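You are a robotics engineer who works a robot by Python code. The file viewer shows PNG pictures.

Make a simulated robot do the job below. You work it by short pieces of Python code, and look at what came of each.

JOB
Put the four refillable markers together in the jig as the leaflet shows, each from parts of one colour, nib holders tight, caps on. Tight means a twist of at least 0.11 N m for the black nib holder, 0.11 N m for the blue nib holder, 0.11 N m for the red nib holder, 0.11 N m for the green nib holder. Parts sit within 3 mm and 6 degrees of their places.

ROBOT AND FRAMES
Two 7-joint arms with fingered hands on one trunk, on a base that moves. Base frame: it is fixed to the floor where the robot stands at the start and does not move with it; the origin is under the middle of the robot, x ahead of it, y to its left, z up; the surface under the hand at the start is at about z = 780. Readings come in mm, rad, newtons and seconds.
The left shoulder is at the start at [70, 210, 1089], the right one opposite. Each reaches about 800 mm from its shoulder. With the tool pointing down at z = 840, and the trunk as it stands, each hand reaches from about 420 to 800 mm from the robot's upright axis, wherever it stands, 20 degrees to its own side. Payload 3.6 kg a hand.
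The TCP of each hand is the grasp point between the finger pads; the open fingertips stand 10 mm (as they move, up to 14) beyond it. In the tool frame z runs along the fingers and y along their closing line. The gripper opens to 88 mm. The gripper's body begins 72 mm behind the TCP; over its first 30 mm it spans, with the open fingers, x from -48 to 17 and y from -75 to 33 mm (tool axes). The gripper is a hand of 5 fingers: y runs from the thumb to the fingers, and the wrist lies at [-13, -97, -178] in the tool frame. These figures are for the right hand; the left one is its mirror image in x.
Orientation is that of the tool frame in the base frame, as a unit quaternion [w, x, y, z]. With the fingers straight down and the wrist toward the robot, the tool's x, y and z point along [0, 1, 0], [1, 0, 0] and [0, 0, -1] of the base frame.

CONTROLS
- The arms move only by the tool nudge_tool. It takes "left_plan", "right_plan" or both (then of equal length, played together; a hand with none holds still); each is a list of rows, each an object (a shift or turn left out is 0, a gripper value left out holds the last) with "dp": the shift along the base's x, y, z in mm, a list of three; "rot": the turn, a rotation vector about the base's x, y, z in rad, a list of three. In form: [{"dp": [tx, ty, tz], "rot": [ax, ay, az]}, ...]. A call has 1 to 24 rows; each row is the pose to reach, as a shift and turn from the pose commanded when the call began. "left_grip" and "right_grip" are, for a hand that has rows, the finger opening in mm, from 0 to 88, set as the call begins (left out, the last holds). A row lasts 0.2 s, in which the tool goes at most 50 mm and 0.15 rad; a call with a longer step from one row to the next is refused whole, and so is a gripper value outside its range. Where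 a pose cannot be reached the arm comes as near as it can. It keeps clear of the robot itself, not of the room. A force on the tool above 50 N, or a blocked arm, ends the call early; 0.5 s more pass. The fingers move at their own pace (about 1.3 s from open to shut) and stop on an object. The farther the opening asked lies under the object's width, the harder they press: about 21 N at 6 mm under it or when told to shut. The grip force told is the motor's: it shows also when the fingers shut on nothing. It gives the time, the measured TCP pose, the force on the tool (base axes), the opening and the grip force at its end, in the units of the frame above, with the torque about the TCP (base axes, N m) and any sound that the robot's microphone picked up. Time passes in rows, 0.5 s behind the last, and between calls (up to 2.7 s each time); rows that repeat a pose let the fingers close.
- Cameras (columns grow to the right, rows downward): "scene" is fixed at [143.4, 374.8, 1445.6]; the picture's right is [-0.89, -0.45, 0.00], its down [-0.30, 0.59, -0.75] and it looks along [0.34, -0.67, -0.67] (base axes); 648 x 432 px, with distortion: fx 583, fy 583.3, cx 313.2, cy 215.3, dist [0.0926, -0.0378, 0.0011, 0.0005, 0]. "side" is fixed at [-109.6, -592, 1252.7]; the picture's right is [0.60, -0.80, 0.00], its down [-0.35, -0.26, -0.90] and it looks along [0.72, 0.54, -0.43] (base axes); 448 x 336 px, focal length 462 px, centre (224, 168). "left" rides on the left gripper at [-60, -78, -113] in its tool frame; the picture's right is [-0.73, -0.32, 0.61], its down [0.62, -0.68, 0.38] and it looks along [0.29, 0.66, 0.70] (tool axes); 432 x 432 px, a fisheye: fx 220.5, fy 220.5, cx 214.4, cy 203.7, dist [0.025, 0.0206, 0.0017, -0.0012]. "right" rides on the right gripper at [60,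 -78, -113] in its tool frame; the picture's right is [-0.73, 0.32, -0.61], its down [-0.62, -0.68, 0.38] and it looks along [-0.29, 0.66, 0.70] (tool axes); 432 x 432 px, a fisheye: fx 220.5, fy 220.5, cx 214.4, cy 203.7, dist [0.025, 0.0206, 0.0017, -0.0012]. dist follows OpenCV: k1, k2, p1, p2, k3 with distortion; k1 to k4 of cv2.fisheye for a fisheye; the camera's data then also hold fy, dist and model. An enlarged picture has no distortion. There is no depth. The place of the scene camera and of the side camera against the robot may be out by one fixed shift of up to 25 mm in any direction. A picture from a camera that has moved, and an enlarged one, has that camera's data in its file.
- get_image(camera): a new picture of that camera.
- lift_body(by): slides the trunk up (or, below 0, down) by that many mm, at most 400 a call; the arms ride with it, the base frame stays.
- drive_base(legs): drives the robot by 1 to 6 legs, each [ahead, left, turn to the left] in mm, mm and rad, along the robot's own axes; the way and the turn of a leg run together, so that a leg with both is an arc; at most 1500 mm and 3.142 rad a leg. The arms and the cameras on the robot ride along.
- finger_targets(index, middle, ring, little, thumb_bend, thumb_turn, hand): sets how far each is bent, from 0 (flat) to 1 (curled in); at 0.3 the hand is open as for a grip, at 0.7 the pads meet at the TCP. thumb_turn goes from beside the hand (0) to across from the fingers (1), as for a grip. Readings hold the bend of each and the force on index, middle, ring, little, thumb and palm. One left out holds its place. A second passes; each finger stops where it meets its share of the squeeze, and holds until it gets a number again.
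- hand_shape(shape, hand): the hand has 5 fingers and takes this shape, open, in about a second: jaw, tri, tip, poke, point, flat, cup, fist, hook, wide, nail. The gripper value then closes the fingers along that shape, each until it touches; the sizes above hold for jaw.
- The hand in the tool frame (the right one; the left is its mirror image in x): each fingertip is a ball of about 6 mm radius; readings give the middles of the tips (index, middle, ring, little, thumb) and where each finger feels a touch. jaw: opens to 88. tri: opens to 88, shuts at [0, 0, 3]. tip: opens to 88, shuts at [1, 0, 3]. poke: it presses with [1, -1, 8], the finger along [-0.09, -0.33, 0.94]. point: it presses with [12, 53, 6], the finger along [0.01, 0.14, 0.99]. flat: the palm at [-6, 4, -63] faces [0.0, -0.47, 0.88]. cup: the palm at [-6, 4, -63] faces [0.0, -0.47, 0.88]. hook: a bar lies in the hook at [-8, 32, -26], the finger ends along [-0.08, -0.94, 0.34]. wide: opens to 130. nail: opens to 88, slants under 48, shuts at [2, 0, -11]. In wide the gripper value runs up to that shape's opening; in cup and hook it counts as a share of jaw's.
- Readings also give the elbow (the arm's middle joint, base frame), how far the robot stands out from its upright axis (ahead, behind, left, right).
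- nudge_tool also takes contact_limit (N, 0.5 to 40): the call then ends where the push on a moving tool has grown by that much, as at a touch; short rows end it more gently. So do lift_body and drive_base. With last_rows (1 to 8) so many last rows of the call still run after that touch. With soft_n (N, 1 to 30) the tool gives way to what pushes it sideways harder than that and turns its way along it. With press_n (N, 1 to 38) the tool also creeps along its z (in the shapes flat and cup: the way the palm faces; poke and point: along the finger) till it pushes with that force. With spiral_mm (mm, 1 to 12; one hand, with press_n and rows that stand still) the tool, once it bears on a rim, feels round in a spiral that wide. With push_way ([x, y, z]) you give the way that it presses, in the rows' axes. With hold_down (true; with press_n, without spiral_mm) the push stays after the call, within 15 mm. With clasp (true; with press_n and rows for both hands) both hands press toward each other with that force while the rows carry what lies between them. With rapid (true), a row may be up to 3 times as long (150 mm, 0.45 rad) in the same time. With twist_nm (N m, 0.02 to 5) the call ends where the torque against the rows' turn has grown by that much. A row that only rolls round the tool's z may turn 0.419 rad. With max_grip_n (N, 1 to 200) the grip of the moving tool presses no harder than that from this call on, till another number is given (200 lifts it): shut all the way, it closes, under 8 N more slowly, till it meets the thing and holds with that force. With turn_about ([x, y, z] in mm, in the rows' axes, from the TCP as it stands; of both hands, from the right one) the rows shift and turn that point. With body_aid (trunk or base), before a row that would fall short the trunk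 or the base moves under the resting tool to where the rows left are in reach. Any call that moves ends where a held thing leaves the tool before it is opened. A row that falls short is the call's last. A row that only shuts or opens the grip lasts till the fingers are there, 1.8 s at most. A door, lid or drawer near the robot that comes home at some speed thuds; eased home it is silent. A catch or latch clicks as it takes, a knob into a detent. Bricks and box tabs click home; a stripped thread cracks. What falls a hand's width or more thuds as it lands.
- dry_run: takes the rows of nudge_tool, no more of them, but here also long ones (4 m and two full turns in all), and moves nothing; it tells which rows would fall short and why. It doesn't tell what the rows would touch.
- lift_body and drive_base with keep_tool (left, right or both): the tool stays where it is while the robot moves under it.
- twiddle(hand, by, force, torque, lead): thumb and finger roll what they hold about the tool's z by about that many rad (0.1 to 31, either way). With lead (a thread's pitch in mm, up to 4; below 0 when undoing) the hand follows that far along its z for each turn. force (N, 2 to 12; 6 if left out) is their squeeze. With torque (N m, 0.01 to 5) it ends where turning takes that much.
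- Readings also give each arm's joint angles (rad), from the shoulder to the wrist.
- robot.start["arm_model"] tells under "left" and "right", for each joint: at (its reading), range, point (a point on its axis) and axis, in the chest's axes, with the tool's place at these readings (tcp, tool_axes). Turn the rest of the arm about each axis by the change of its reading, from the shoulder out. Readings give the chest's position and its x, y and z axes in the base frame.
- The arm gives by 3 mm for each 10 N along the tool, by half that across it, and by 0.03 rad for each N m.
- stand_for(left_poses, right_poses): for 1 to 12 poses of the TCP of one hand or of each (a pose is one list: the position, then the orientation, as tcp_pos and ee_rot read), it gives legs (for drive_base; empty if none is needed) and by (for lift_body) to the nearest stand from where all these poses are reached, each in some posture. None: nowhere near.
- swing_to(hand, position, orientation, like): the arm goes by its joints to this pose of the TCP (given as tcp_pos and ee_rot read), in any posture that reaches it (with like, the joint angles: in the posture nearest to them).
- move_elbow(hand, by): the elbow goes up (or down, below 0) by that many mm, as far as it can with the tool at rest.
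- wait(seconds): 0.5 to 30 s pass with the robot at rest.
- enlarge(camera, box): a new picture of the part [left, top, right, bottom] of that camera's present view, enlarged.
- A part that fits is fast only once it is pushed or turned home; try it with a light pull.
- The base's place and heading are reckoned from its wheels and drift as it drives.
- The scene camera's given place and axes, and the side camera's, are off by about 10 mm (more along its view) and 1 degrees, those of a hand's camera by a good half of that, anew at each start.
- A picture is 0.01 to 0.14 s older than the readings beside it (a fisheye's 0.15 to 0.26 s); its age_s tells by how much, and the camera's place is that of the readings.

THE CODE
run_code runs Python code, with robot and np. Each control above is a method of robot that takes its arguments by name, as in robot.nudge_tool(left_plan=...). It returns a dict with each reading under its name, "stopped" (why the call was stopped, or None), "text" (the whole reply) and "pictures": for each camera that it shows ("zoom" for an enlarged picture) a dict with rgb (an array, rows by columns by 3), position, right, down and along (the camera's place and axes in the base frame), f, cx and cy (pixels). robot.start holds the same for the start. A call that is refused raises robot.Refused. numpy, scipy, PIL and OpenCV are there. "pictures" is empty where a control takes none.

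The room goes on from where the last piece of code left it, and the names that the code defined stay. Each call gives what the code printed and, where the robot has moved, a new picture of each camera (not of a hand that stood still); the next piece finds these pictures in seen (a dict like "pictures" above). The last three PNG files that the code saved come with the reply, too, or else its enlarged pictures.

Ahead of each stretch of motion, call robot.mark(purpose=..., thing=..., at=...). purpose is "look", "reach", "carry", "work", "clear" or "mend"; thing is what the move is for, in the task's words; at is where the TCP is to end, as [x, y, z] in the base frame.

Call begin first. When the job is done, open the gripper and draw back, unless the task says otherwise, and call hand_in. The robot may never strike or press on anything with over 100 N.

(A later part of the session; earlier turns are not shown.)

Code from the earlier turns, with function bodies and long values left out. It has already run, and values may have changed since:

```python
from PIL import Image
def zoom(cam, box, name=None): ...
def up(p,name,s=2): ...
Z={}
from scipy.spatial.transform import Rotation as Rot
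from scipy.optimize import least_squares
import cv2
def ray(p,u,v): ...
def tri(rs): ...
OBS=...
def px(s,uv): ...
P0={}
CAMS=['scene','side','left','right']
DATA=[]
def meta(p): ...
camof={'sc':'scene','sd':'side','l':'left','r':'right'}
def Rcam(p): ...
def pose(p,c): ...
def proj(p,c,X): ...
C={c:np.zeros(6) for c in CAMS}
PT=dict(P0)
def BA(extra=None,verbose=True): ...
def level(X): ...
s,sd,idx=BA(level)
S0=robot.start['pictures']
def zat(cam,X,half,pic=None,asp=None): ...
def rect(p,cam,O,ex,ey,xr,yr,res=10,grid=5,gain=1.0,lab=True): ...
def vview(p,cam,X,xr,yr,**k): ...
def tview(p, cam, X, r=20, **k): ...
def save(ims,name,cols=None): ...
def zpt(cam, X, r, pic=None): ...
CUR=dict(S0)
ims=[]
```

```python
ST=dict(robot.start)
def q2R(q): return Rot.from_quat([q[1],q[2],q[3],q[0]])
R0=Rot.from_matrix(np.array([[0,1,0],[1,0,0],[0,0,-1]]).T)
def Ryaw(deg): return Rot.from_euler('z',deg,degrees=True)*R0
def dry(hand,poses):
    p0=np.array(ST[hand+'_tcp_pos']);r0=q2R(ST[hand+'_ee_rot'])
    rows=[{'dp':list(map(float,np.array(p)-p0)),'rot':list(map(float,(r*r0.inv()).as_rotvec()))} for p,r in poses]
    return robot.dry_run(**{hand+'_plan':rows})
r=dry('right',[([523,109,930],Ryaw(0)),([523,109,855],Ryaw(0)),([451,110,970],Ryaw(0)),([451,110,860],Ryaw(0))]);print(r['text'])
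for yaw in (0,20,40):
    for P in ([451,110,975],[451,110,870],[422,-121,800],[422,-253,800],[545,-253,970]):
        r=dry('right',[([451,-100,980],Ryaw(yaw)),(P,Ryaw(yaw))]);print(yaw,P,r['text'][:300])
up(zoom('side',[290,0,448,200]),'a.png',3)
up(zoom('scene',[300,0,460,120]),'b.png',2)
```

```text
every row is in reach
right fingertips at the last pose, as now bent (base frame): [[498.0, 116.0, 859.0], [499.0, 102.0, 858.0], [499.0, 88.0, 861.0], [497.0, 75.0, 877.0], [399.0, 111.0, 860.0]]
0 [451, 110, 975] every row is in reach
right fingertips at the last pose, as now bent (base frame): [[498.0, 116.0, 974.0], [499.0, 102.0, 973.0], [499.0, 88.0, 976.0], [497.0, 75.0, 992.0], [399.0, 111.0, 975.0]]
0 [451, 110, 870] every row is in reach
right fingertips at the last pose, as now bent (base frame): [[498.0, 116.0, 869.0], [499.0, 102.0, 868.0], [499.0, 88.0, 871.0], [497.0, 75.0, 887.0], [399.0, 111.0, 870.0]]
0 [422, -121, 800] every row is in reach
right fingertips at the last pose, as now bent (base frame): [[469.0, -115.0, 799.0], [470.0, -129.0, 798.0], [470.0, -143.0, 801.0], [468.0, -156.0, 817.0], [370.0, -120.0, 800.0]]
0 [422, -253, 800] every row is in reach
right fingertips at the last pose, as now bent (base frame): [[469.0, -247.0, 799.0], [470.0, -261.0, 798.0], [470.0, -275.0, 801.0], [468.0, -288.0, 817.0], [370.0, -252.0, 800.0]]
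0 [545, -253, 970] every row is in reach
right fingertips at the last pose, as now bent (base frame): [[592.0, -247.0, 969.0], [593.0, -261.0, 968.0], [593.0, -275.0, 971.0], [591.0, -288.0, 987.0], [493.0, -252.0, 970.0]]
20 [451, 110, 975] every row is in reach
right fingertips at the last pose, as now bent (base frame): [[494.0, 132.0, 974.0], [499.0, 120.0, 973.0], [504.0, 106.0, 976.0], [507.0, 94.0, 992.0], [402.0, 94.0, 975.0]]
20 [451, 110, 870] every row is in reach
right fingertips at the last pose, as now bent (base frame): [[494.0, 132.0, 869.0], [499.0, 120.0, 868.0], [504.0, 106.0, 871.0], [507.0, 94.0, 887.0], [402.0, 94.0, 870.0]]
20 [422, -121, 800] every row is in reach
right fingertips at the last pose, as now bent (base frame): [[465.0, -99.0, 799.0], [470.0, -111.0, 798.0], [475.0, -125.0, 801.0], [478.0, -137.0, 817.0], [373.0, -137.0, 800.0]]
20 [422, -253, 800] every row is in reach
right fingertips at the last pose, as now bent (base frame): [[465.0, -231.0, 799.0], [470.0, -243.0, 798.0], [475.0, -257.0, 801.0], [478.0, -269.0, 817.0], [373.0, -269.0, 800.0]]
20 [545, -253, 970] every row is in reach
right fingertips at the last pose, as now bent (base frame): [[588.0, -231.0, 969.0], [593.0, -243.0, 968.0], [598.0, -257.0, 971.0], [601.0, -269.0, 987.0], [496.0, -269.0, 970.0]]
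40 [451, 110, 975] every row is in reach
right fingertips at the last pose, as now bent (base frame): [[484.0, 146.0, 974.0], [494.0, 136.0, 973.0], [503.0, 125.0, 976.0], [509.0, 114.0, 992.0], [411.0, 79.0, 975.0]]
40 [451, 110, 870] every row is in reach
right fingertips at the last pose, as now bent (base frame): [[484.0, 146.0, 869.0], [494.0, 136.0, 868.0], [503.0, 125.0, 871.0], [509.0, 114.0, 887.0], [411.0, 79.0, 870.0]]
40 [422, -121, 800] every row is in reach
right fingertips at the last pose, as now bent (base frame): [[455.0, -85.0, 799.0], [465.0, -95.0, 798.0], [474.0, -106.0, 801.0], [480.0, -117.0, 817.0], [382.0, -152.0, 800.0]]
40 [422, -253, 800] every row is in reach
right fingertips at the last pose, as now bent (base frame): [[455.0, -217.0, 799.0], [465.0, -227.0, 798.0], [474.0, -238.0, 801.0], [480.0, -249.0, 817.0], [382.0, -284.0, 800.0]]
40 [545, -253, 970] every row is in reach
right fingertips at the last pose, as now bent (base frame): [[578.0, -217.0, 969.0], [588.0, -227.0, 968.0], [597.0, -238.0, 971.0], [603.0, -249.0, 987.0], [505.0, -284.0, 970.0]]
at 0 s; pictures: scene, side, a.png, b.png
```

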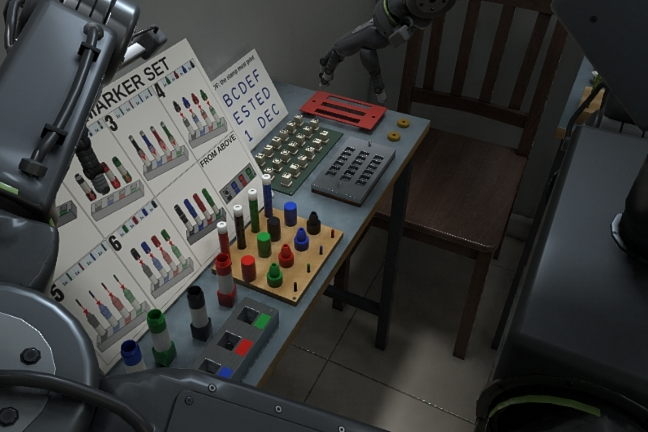

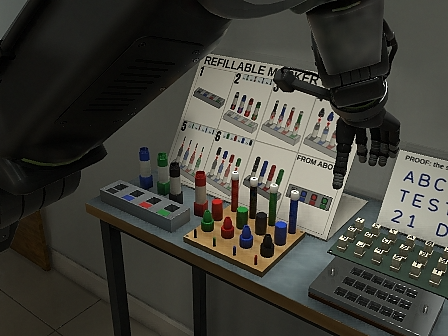

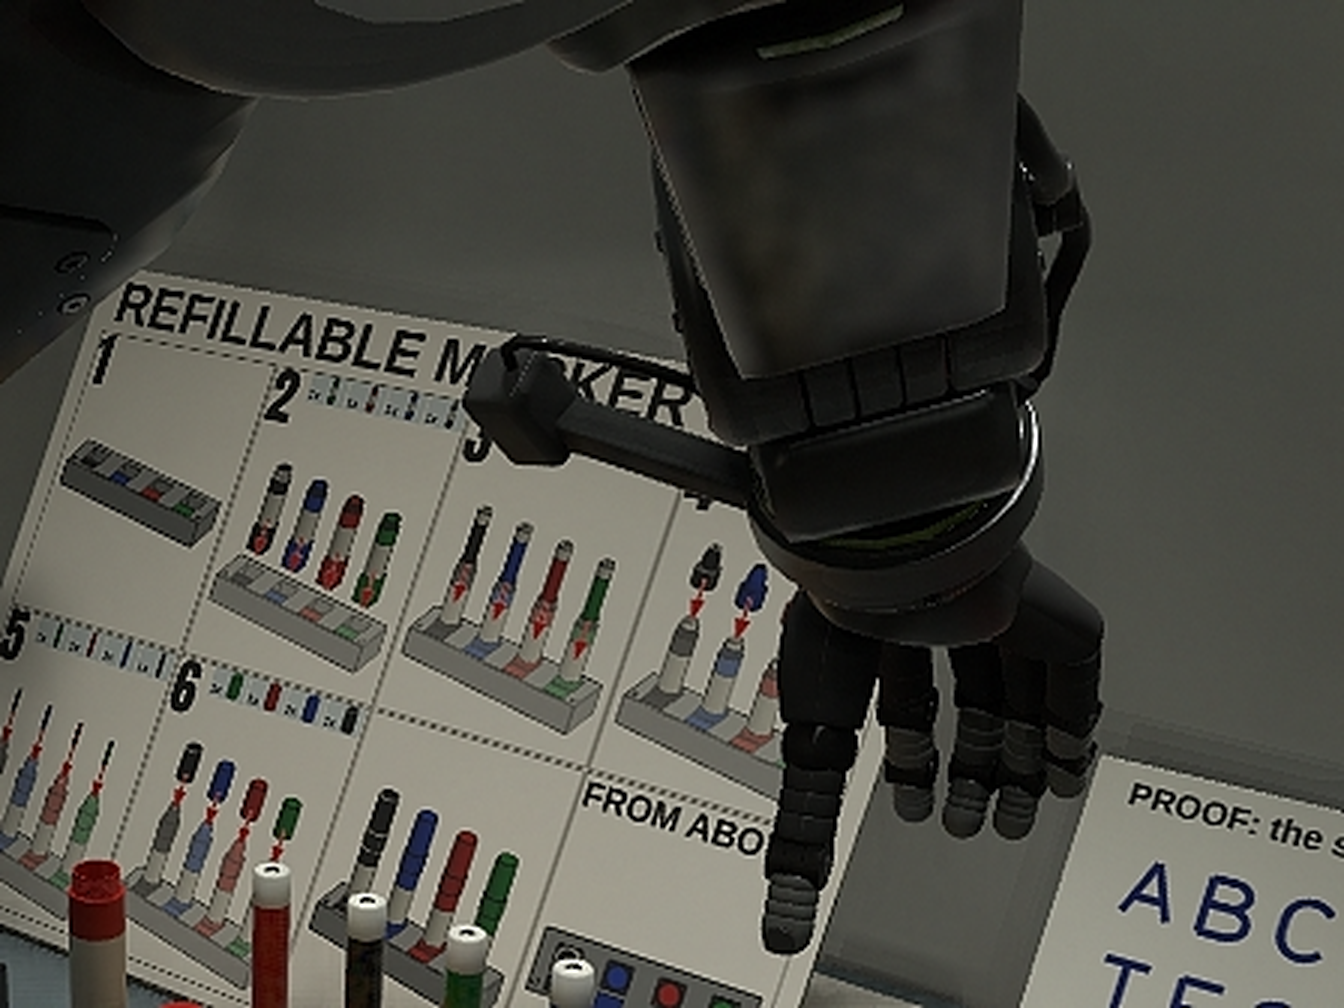

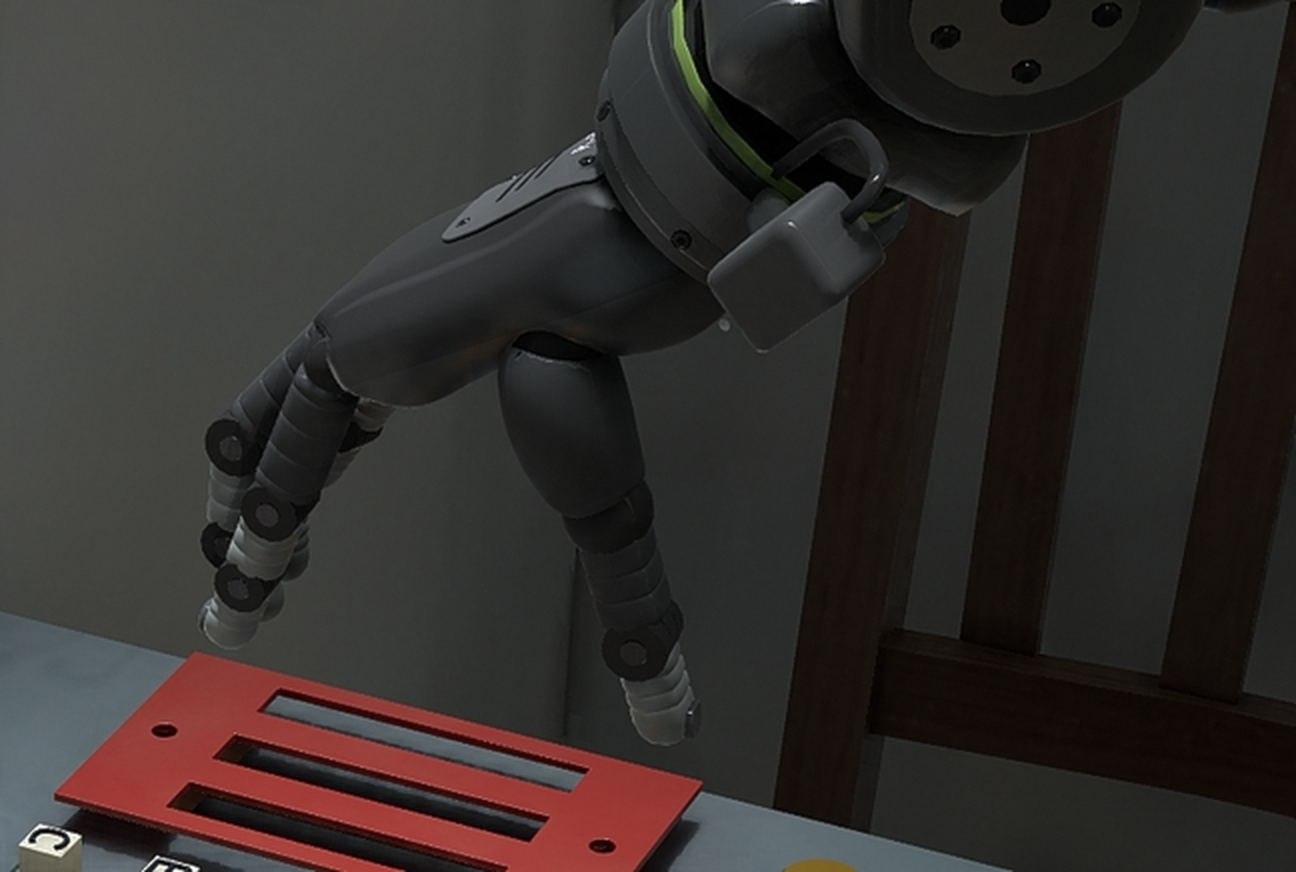

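```python
def tips(hand,st=None):
    st=st or ST
    return q2R(st[hand+'_ee_rot']).apply(np.array(st[hand+'_fingertips']))+np.array(st[hand+'_tcp_pos'])
def facing(p,cam,X,r=15,res=14,circ=None,gain=2.0,grid=5):
    o,R=pose(p,C[cam]);d=np.array(X,float)-o;d/=np.linalg.norm(d)
    ex=np.cross(d,[0,0,1]);ex/=np.linalg.norm(ex);ey=np.cross(ex,d)
    im=rect(p,cam,X,ex,ey,(-r,r),(-r,r),res=res,gain=gain,grid=grid)
    if circ: cv2.circle(im,(int(r*res),int(r*res)),int(circ*res),(255,0,255),1)
    return im,(ex,ey)
ims=[]
for hand,cam,i in [('right','right',0),('right','right',4),('right','side',0),('right','side',4),('right','scene',0),('right','scene',4),('left','left',0),('left','left',4),('left','scene',4)]:
    X=tips(hand)[i]
    p=zpt(cam,X,22)
    im,_=facing(p,cam,X,circ=6)
    cv2.putText(im,f'{hand} tip{i} in {cam}',(5,15),0,0.5,(255,255,255),1);ims.append(im)
save(ims,'a.png',3)
```

```text
at 0 s; pictures: a.png
```

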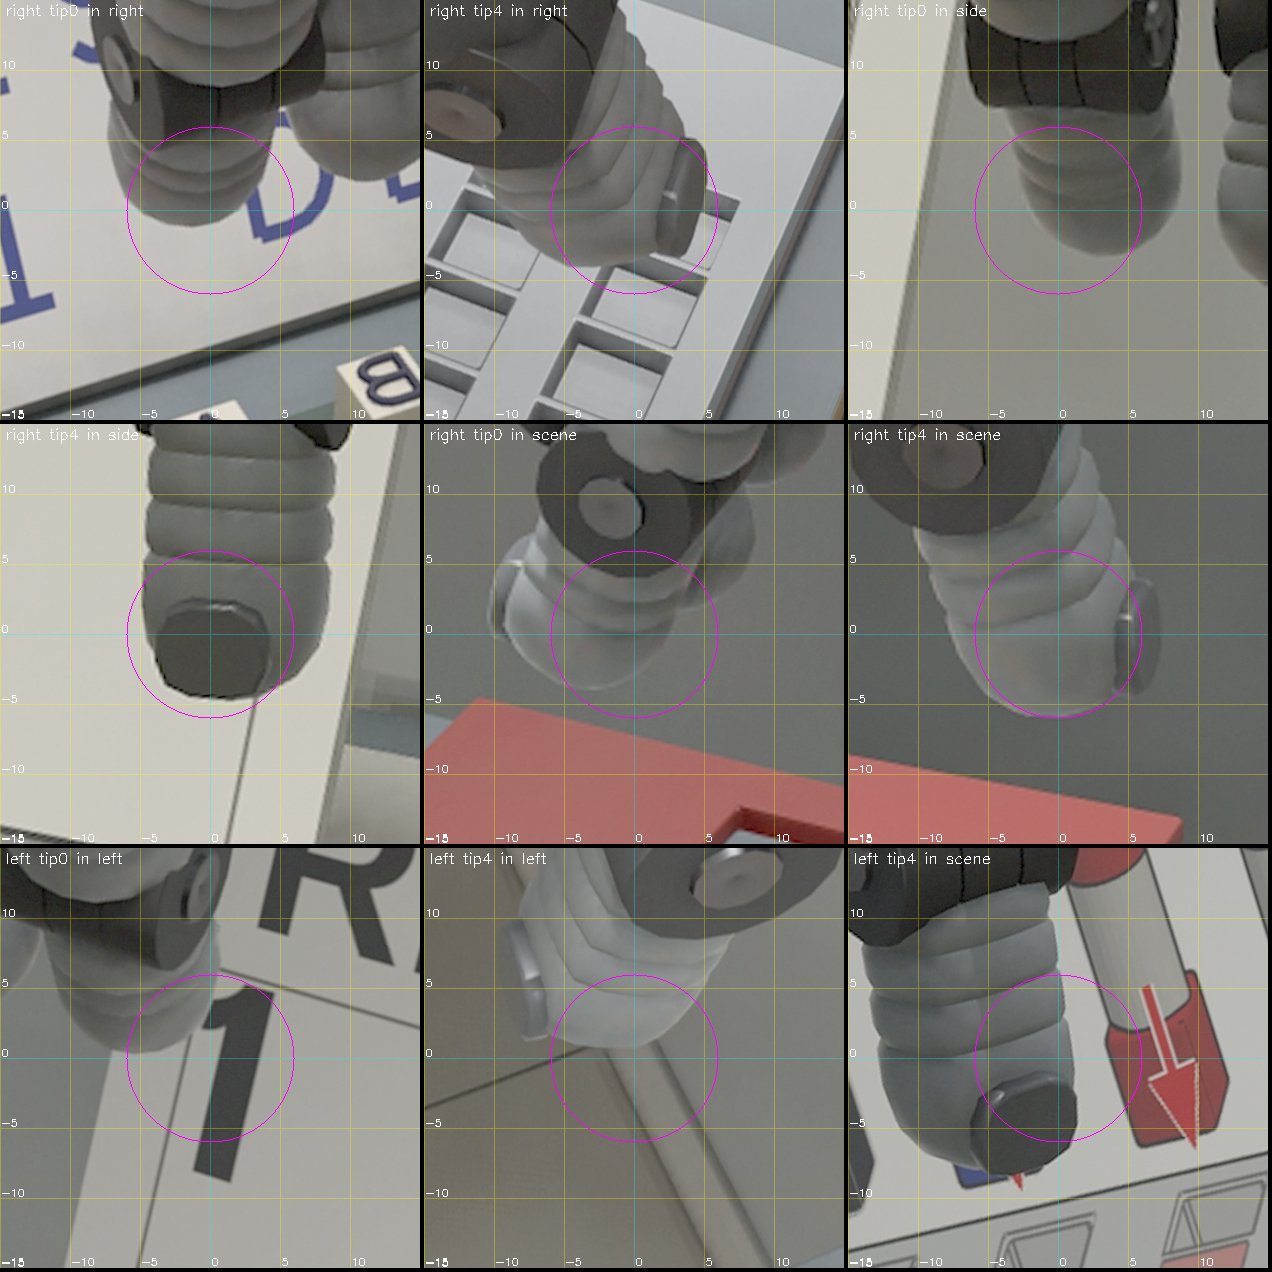

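```python
# known-point observations: (cam, meta, X, u, v, sigma_mm)
KN=[]
def add_known(cam,p,X,off,sig=1.0):
    o,R=pose(p,C[cam]);d=np.array(X,float)-o;dist=np.linalg.norm(d);d/=dist
    ex=np.cross(d,[0,0,1]);ex/=np.linalg.norm(ex);ey=np.cross(ex,d)
    KN.append((cam,meta(p),np.array(X,float),(np.array(X)+off[0]*ex+off[1]*ey-o)@R/dist,sig))
for (hand,cam,i),off in zip([('right','right',0),('right','right',4),('right','side',0),('right','side',4),('right','scene',0),('right','scene',4),('left','left',0),('left','left',4),('left','scene',4)],
    [(-1.3,4.7),(-2.5,2.3),(2.9,2.5),(1.9,1.7),(-3.3,2.0),(-0.7,0.4),(-5.3,6.1),(-1.5,7.0),(-6,-2)]):
    add_known(cam,S0[cam],tips(hand)[i],off,1.2)
def BA(extra=None,verbose=True):
    cnt={}
    for c,p,n,u,v,s in DATA: cnt.setdefault(n,set()).add(tuple(np.round(p['position'],0)))
    ns=[n for n in sorted(cnt) if len(cnt[n])>1]
    for n in ns:
        if n not in PT: PT[n]=tri([ray(p,u,v) for c,p,m,u,v,s in DATA if m==n])[0]
    idx={n:i for i,n in enumerate(ns)}
    groups={}
    for c,p,n,u,v,s in DATA:
        if n in idx: groups.setdefault((c,tuple(p['position']),tuple(p['along']),p['f'],p['cx'],p['cy']),[c,p,[]])[2].append((idx[n],u,v,s))
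    G=[(CAMS.index(c),p,np.array(l)) for c,p,l in groups.values()]
    # each hand-camera station has its own small pose noise
    stations=sorted({tuple(p['position']) for ci,p,l in G if ci>1}|{tuple(p['position']) for c,p,*_ in KN if c in('left','right')})
    sidx={s:i for i,s in enumerate(stations)};nS=len(stations)
    sig=np.array([[15,15,20,.017,.017,.017]]*2+[[4,4,5,.008,.008,.008]]*2)
    ssig=np.array([.5,.5,.5,.002,.002,.002])
    nP=len(ns)*3
    def corr(cs,ss,ci,p):
        return cs[ci]+ss[sidx[tuple(p['position'])]] if ci>1 else cs[ci]
    def f(x):
        cs=x[:24].reshape(4,6);X=x[24:24+nP].reshape(-1,3);ss=x[24+nP:].reshape(-1,6);r=[(cs/sig).ravel(),(ss/ssig).ravel()]
        for ci,p,l in G:
            r.append(((proj(p,corr(cs,ss,ci,p),X[l[:,0].astype(int)])-l[:,1:3])/l[:,3:4]).ravel())
        if extra: r.append(extra({n:X[i] for n,i in idx.items()}))
        for c,p,Xk,dc,sg in KN:
            o,R=pose(p,corr(cs,ss,CAMS.index(c),p)); v=(Xk-o)@R; d=dc/np.linalg.norm(dc)
            r.append(np.cross(v,d)/sg)
        return np.concatenate(r)
    x0=np.concatenate([np.concatenate([C[c] for c in CAMS]),np.concatenate([PT[n] for n in ns]),np.zeros(6*nS)])
    s=least_squares(f,x0,loss='soft_l1',f_scale=2,x_scale='jac')
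    for i,c in enumerate(CAMS): C[c]=s.x[6*i:6*i+6]
    for n,i in idx.items(): PT[n]=s.x[24+3*i:27+3*i]
    global SS
    SS={k:s.x[24+nP+6*i:30+nP+6*i] for k,i in sidx.items()}
    cov=np.linalg.inv(s.jac.T@s.jac); sd=np.sqrt(np.diag(cov))
    if verbose:
        print('rms',np.sqrt(np.mean(s.fun[24:]**2)),'known',np.round(np.linalg.norm(s.fun[-3*len(KN):].reshape(-1,3),axis=1),1))
        for i,c in enumerate(CAMS): print(c,C[c][:3],np.degrees(C[c][3:]),'sd',sd[6*i:6*i+3],np.degrees(sd[6*i+3:6*i+6]))
    return s,sd,idx
s,sd,idx=BA(level)
def pocket(c): return np.mean([PT[c+'_'+b] for b in('fl','fr','nl','nr')],0)
for n in ['bar_k','bar_r','bar_g','bar_b','res_r','hol_g','cap_r','nb_k','B_nl']: print(n,PT[n],sd[24+3*idx[n]:27+3*idx[n]])
for c in 'kbrg': print(c,pocket(c))
for P in ([504,2,855],[505,-65,855],[451,-37,855],[451,110,855],[451,110,950],[451,-37,950],[523,109,855]):
    r=dry('left',[([500,20,950],Ryaw(0)),(P,Ryaw(0))]);print(P,r['text'].split('\n')[0])
# leaflet corners
def rr(cam,u,v):
    p=S0[cam];o,R=pose(p,C[cam])
    s=least_squares(lambda a:proj(p,C[cam],o+R@np.array([a[0],a[1],1])*100)[0]-[u,v],[0,0]);d=R@np.array([*s.x,1]);return o,d/np.linalg.norm(d)
print('top right',tri([rr('scene',187,37),rr('right',263,50)]))
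print('top left',tri([rr('side',205,52),rr('left',170,177)]))
print('bottom left',tri([rr('scene',107,371),rr('left',290,297)]))
print('bottom right',tri([rr('side',326,240),rr('right',128,193)]))
```

```text
rms 0.49911517436504593 known [1.1 0.3 0.7 0.4 0.4 0.8 0.3 0.1 1.2]
scene [  7.45  -0.96 -10.89] [ 0.25 -0.16  0.05] sd [3.58 2.68 2.68] [0.17 0.24 0.2 ]
side [-9.39 -6.4   2.89] [ 0.55  0.5  -0.16] sd [2.62 2.6  2.55] [0.18 0.19 0.15]
left [ 9.78 -1.28  3.93] [ 0.2   0.69 -0.14] sd [1.07 1.08 1.49] [0.27 0.24 0.19]
right [-1.73  0.1  -1.47] [-0.13  0.47  0.25] sd [1.05 1.27 1.39] [0.26 0.27 0.2 ]
bar_k [502.22  -3.71 873.53] [1.08 0.94 0.96]
bar_r [503.15 -69.61 873.53] [0.99 0.82 0.94]
bar_g [523.43  50.43 873.43] [1.19 1.09 0.97]
bar_b [521.05 101.45 873.53] [1.27 1.22 0.98]
res_r [ 540.87 -125.4   875.68] [0.97 0.81 0.92]
hol_g [ 454.8  -124.84  830.7 ] [1.02 0.74 1.01]
cap_r [ 494.77 -116.68  829.9 ] [1.03 0.78 1.02]
nb_k [ 419.98 -124.41  792.  ] [1.15 0.8  1.19]
B_nl [ 408.7  -105.91  791.97] [1.16 0.81 1.18]
k [449.24 102.74 810.56]
b [449.69  54.48 810.57]
r [449.75   6.6  810.56]
g [449.6  -41.56 810.57]
[504, 2, 855] every row is in reach
[505, -65, 855] every row is in reach
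[451, -37, 855] every row is in reach
[451, 110, 855] every row is in reach
[451, 110, 950] every row is in reach
[451, -37, 950] every row is in reach
[523, 109, 855] every row is in reach
top right (array([ 708.25, -315.25, 1048.26]), [np.float64(1.4859423408991757), np.float64(1.4859423408992396)])
top left (array([ 728.89,   99.62, 1046.56]), [np.float64(1.3378991959738444), np.float64(1.337899195973793)])
bottom left (array([575.94, 106.52, 792.71]), [np.float64(2.364988712570338), np.float64(2.364988712570289)])
bottom right (array([ 567.91, -310.02,  782.65]), [np.float64(0.5438033187863414), np.float64(0.5438033187861637)])
at 0 s; pictures: scene, side
```

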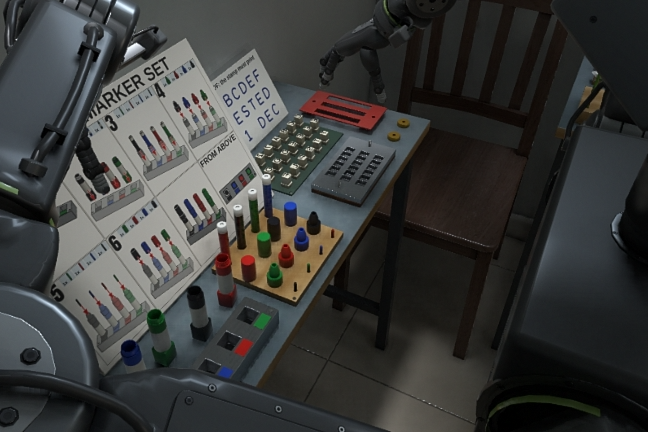

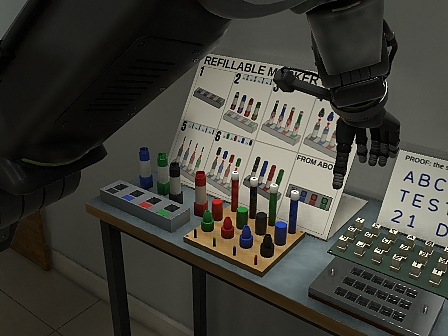

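```python
LOG=[]
def upd(r,show=None):
    global ST
    ST={**ST,**{k:v for k,v in r.items() if k!='pictures'}}
    for k,v in r.get('pictures',{}).items():
        if k!='zoom': CUR[k]=v
    LOG.append({k:v for k,v in r.items() if k!='pictures'})
    if show: rep(show,r)
    return r
def yawtilt(hand):
    D=q2R(ST[hand+'_ee_rot'])*R0.inv()
    return D.as_euler('zyx',degrees=True)
def rep(hand,r=None):
    r=r or ST
    extra=[l for l in r['text'].split('\n') if not any(l.startswith(k) for k in ('left_','right_','time_s','trunk travel','robot x','stands out','chest'))]
    print(f"[{ST['time_s']}] {hand} pos",ST[hand+'_tcp_pos'],'ypr',yawtilt(hand),'F',ST[hand+'_force'],'T',ST[hand+'_wrist_torque'],'gap',ST[hand+'_finger_gap'],'grip',ST[hand+'_grip_force'],'ff',ST[hand+'_finger forces'],'| stopped:',r.get('stopped'),extra)
def pos(hand): return np.array(ST[hand+'_tcp_pos'],float)
def rot(hand): return q2R(ST[hand+'_ee_rot'])
def path(pts,blend=25):
    # polyline with rounded corners -> dense points
    pts=[np.array(p,float) for p in pts];out=[pts[0]]
    for i in range(1,len(pts)-1):
        a,b,c=pts[i-1],pts[i],pts[i+1]
        bl=blend[i-1] if hasattr(blend,'__len__') else blend
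        la,lc=np.linalg.norm(a-b),np.linalg.norm(c-b)
        p=b+(a-b)*min(bl/la,0.5 if i>1 else 1.0);q=b+(c-b)*min(bl/lc,0.5 if i<len(pts)-2 else 1.0)
        for t in np.linspace(0,1,15): out.append((1-t)**2*p+2*t*(1-t)*b+t*t*q)
    out.append(pts[-1]);return np.array(out)
def rows_for(hand,pts,R=None,vmax=40,blend=25,rspan=(0,1),hold=0,n=None):
    p0=pos(hand);P=path([p0]+list(pts),blend)
    s=np.r_[0,np.cumsum(np.linalg.norm(np.diff(P,axis=0),axis=1))];L=s[-1]
    rv=(R*rot(hand).inv()).as_rotvec() if R is not None else np.zeros(3)
    def prof(t): return t-0.8*np.sin(2*np.pi*t)/(2*np.pi)*0.75
    N=n or max(2,int(np.ceil(L*1.6/vmax)))
    while True:
        N=min(N,24-hold)
        u=prof(np.arange(1,N+1)/N)
        Q=np.stack([np.interp(u*L,s,P[:,k]) for k in range(3)],1)-p0
        w=np.clip((u-rspan[0])/(rspan[1]-rspan[0]),0,1)
        if np.max(np.diff(np.r_[0,w]))*np.linalg.norm(rv)<0.14 or N>=24-hold: break
        N+=1
    rows=[{'dp':[float(x) for x in q],'rot':[float(x) for x in rv*k]} for q,k in zip(Q,w)]
    return rows+[rows[-1]]*hold
def go(hand,pts,R=None,grip=None,vmax=40,blend=25,rspan=(0,1),hold=0,n=None,**kw):
    a={hand+'_plan':rows_for(hand,pts,R,vmax,blend,rspan,hold,n)}
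    if grip is not None: a[hand+'_grip']=float(grip)
    return upd(robot.nudge_tool(**a,**kw),hand)
def mark(purpose,thing,at): robot.mark(purpose=purpose,thing=thing,at=[float(round(x,1)) for x in at])
T=PT['bar_k'].copy();T[2]=895
mark('reach','black barrel',[T[0],T[1],855])
upd(robot.hand_shape(shape='tri',hand='left'),'left');print(ST['left_fingertips'],ST['left_bend'])
go('left',[T+[0,0,60],T],Ryaw(6.5),grip=42,blend=50)
print(ST['left_fingertips'],ST['left_bend'],ST['left_joint angles'],ST['chest position'])
```

```text
[0.9] left pos [577.4, 67.3, 1089.4] ypr [ 0.    0.16 -0.  ] F [-1.1, 0.3, -0.3] T [-0.03, 0.0, 0.02] gap 86.4 grip 0.1 ff [0.0, 0.0, 0.0, 0.1, 0.0, 0.1] | stopped: None []
[[-7.1, 48.7, 2.4], [6.6, 50.5, 3.8], [21.7, -6.3, -41.3], [31.5, -7.0, -46.8], [0.2, -50.0, 1.3]] [0.31, 0.3, 0.92, 0.92, 0.3, 0.97]
[4.1] left pos [501.0, -2.1, 897.2] ypr [ 6.32  0.   -0.  ] F [-1.0, 0.1, 0.1] T [0.01, -0.03, -0.01] gap 41.8 grip 0.0 ff [0.1, 0.0, 0.0, 0.1, 0.0, 0.1] | stopped: None ["left joints allow a turn about the tool's z of: [1.047, -1.222]"]
[[-6.8, 26.8, 3.0], [7.2, 26.7, 2.8], [20.2, -6.7, -46.2], [30.6, -7.4, -51.8], [0.2, -27.4, 2.4]] [0.51, 0.52, 0.95, 0.96, 0.51, 1.0] [2.011, 0.237, -2.082, 1.909, 1.182, -1.196, 1.899] [2.9, -0.5, 1088.4]
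at 4 s; pictures: scene, left, side
```

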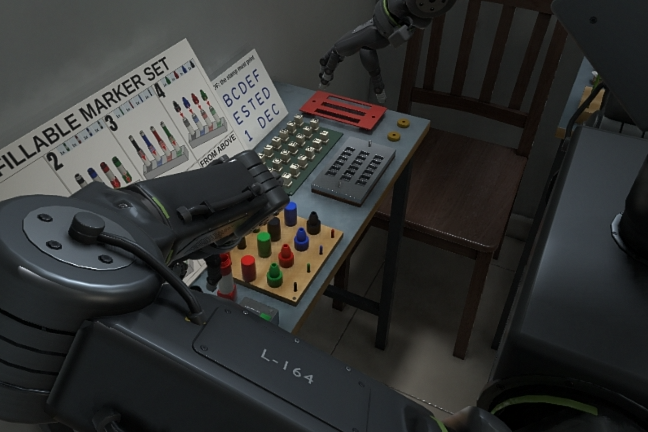

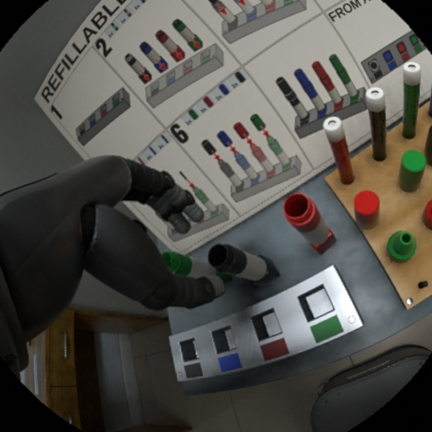

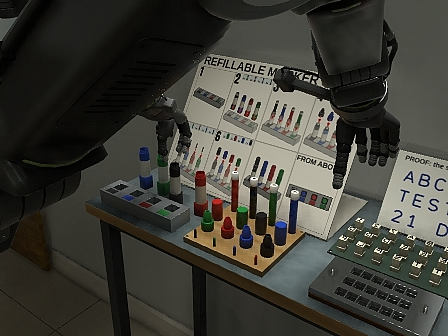

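```python
from scipy.ndimage import map_coordinates, gaussian_filter
def samp(p,cam,P):
    uv=proj(p,C[cam],P.reshape(-1,3))
    im=p.setdefault('_f',gaussian_filter(np.sqrt(p['rgb'].astype(np.float32)/255),(0.8,0.8,0)))
    return np.stack([map_coordinates(im[...,k],[uv[:,1],uv[:,0]],order=1,mode='nearest') for k in range(3)],-1).reshape(*P.shape[:-1],3)
def meta(p): return {a:(np.array(b,float) if a in('position','right','down','along') else b) for a,b in p.items() if a not in('rgb','_f')}
def fit_shape(p,cam,X,pts,nrm,search=4.0,step=0.1,mask=None):
    # shift in the level plane that lays the outline pts (n,2; normals nrm) on the strongest edges
    X=np.array(X,float)
    g=np.arange(-search-16,search+16,step)
    r=max(np.abs(pts).max()+search+1.5,3);g=np.arange(-r,r,step)
    XX,YY=np.meshgrid(g,g,indexing='ij')
    I=samp(p,cam,np.stack([XX+X[0],YY+X[1],np.full_like(XX,X[2])],-1))
    I=gaussian_filter(I,(1.5,1.5,0))
    gx,gy=np.gradient(I,axis=0),np.gradient(I,axis=1)
    k=int(search/step);sc=np.zeros((2*k+1,2*k+1))
    for (a,b),(na,nb) in zip(pts,nrm):
        i=int(round((a+r)/step));j=int(round((b+r)/step))
        sc+=np.sqrt(np.linalg.norm(gx[i-k:i+k+1,j-k:j+k+1]*na+gy[i-k:i+k+1,j-k:j+k+1]*nb,axis=-1))
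    i,j=np.unravel_index(sc.argmax(),sc.shape)
    return X+[(i-k)*step,(j-k)*step,0],sc.max()/len(pts)
def circ(*rs):
    a=np.linspace(0,2*np.pi,60,endpoint=False);n=np.stack([np.cos(a),np.sin(a)],1)
    return np.concatenate([n*r for r in rs]),np.concatenate([n]*len(rs))
def sq(hx,hy):
    t=np.linspace(-.85,.85,15);o=np.ones_like(t)
    return np.r_[np.c_[o*hx,t*hy],np.c_[-o*hx,t*hy],np.c_[t*hx,o*hy],np.c_[t*hx,-o*hy]],np.r_[np.c_[o,0*o],np.c_[o,0*o],np.c_[0*o,o],np.c_[0*o,o]]
def draw_shape(p,cam,X,Xf,pts,r=16,res=8,txt='',gain=1.6):
    im=tview(p,cam,X,r,res=res,gain=gain,lab=False)
    for a,b in pts+(Xf-X)[:2]:
        cv2.circle(im,(int(round((r-b)*res)),int(round((r-a)*res))),1,(255,0,255),-1)
    cv2.putText(im,txt,(3,12),0,0.4,(255,255,255),1);return im
for c in 'kbrg':
    PT['poc_'+c]=pocket(c)
    if c!='k': PT['lab_'+c]=np.mean([PT['L'+c+'_'+b] for b in('fl','fr','nl','nr')],0)
PT['lab_k']=PT['lab_b']+PT['poc_k']-PT['poc_b']
SH={'poc':sq(12.1,12.1),'lab':sq(7.4,11.8),'res':circ(3.0),'cap':circ(9.7),'hol':circ(3.3,4.6),'bar':circ(8.1,9.0)}
def measure(cam,ns,search=4.0,name='a.png',pic=None):
    out={};ims=[]
    for n in ns:
        sh=SH[n[:3]];X=PT[n]
        try: p=pic or zpt(cam,X,24)
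        except Exception as e: print(n,e);continue
        Xf,s=fit_shape(p,cam,X,*sh,search=search)
        out[n]=(cam,meta(p),n,*proj(p,C[cam],Xf)[0],Xf,p)
        ims.append(draw_shape(p,cam,X,Xf,sh[0],txt=f'{n} {cam} {(Xf-X)[0]:.1f} {(Xf-X)[1]:.1f} s{s:.2f}'))
    if name: save(ims,name,5)
    return out,ims
def accept(out,ns=None,sig_mm=0.3):
    for n,(cam,m,_,u,v,Xf,p) in out.items():
        if ns is None or n in ns:
            s=np.linalg.norm(proj(m,C[cam],Xf+[sig_mm,0,0])-proj(m,C[cam],Xf))*.5+np.linalg.norm(proj(m,C[cam],Xf+[0,sig_mm,0])-proj(m,C[cam],Xf))*.5
            DATA.append((cam,m,n,u,v,s))
M1,_=measure('left',['poc_k','poc_b','poc_r','poc_g','lab_k','lab_b','lab_r','lab_g','bar_k','bar_r','res_r','res_k','res_g','cap_r','cap_g','hol_g'],search=6)
ims=[]
for cam,i in [('left',0),('left',1),('left',4),('side',0),('side',1),('side',4)]:
    X=tips('left')[i];p=zpt(cam,X,22);im,_=facing(p,cam,X,circ=6);cv2.putText(im,f'tip{i} in {cam}',(5,15),0,0.5,(255,255,255),1);ims.append(im)
save(ims,'b.png',3)
def camtool(h):
    p=CUR[h];return rot(h).inv().apply(np.array(p['position'])-pos(h)), np.degrees((rot(h).inv()*Rot.from_matrix(Rcam(p))).as_rotvec())
print(camtool('left'))
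print(q2R(robot.start['left_ee_rot']).inv().apply(S0['left']['position']-np.array(robot.start['left_tcp_pos'])),np.degrees((q2R(robot.start['left_ee_rot']).inv()*Rot.from_matrix(Rcam(S0['left']))).as_rotvec()))
```

```text
res_g 440 is not a number from 0 to 432
cap_g 436 is not a number from 0 to 432
hol_g 434 is not a number from 0 to 432
(array([   9.6 ,   -0.35, -307.4 ]), array([ -35.94,  -46.51, -130.38]))
[ -59.6   -77.92 -114.58] [ -39.46  -45.74 -136.02]
at 4 s; pictures: a.png, b.png
```

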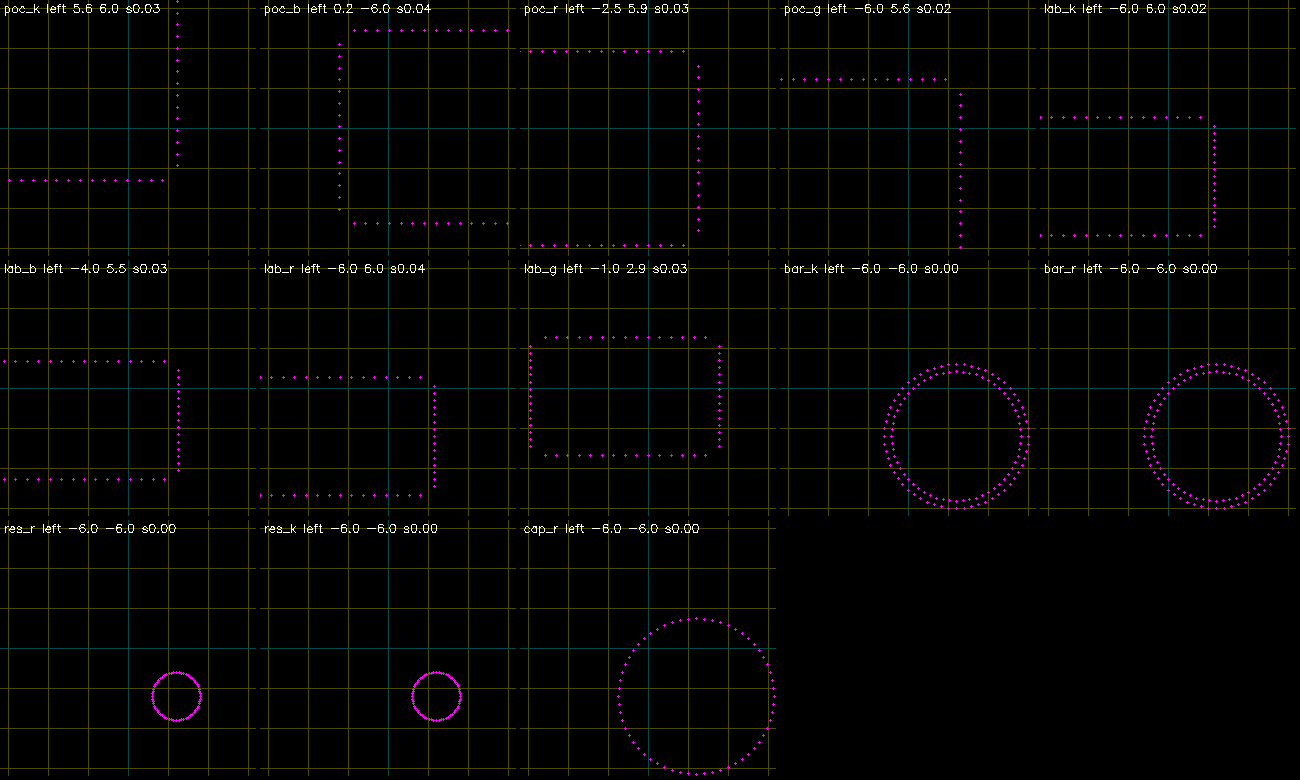

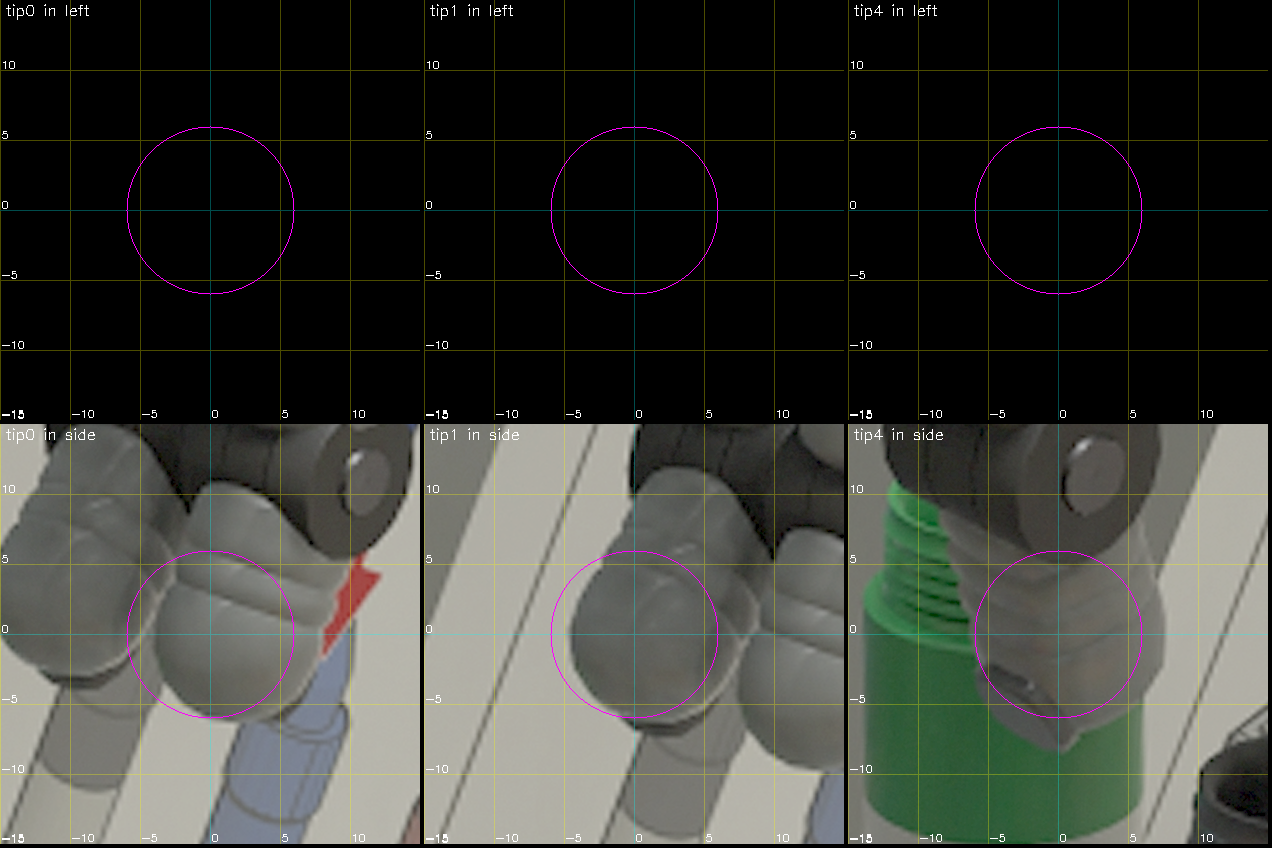

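```python
def fresh(*cams):
    for c in cams or CAMS:
        r=robot.get_image(camera=c);CUR[c]=r['pictures'][c]
    return r
r=fresh();print([k for k in r.keys()])
print(camtool('left'))
M1,_=measure('left',['poc_k','poc_b','poc_r','poc_g','lab_k','lab_b','lab_r','lab_g','bar_k','bar_r','res_r','res_k','res_g','cap_r','cap_g','hol_g'],search=6)
ims=[]
for cam,i in [('left',0),('left',1),('left',4)]:
    X=tips('left')[i];p=zpt(cam,X,22);im,_=facing(p,cam,X,circ=6);cv2.putText(im,f'tip{i} in {cam}',(5,15),0,0.5,(255,255,255),1);ims.append(im)
save(ims,'b.png',3)
```

```text
['stopped', 'text', 'taken', 'pictures']
(array([ -61.3 ,  -76.92, -113.9 ]), array([ -39.34,  -45.34, -136.06]))
at 4 s; pictures: a.png, b.png
```

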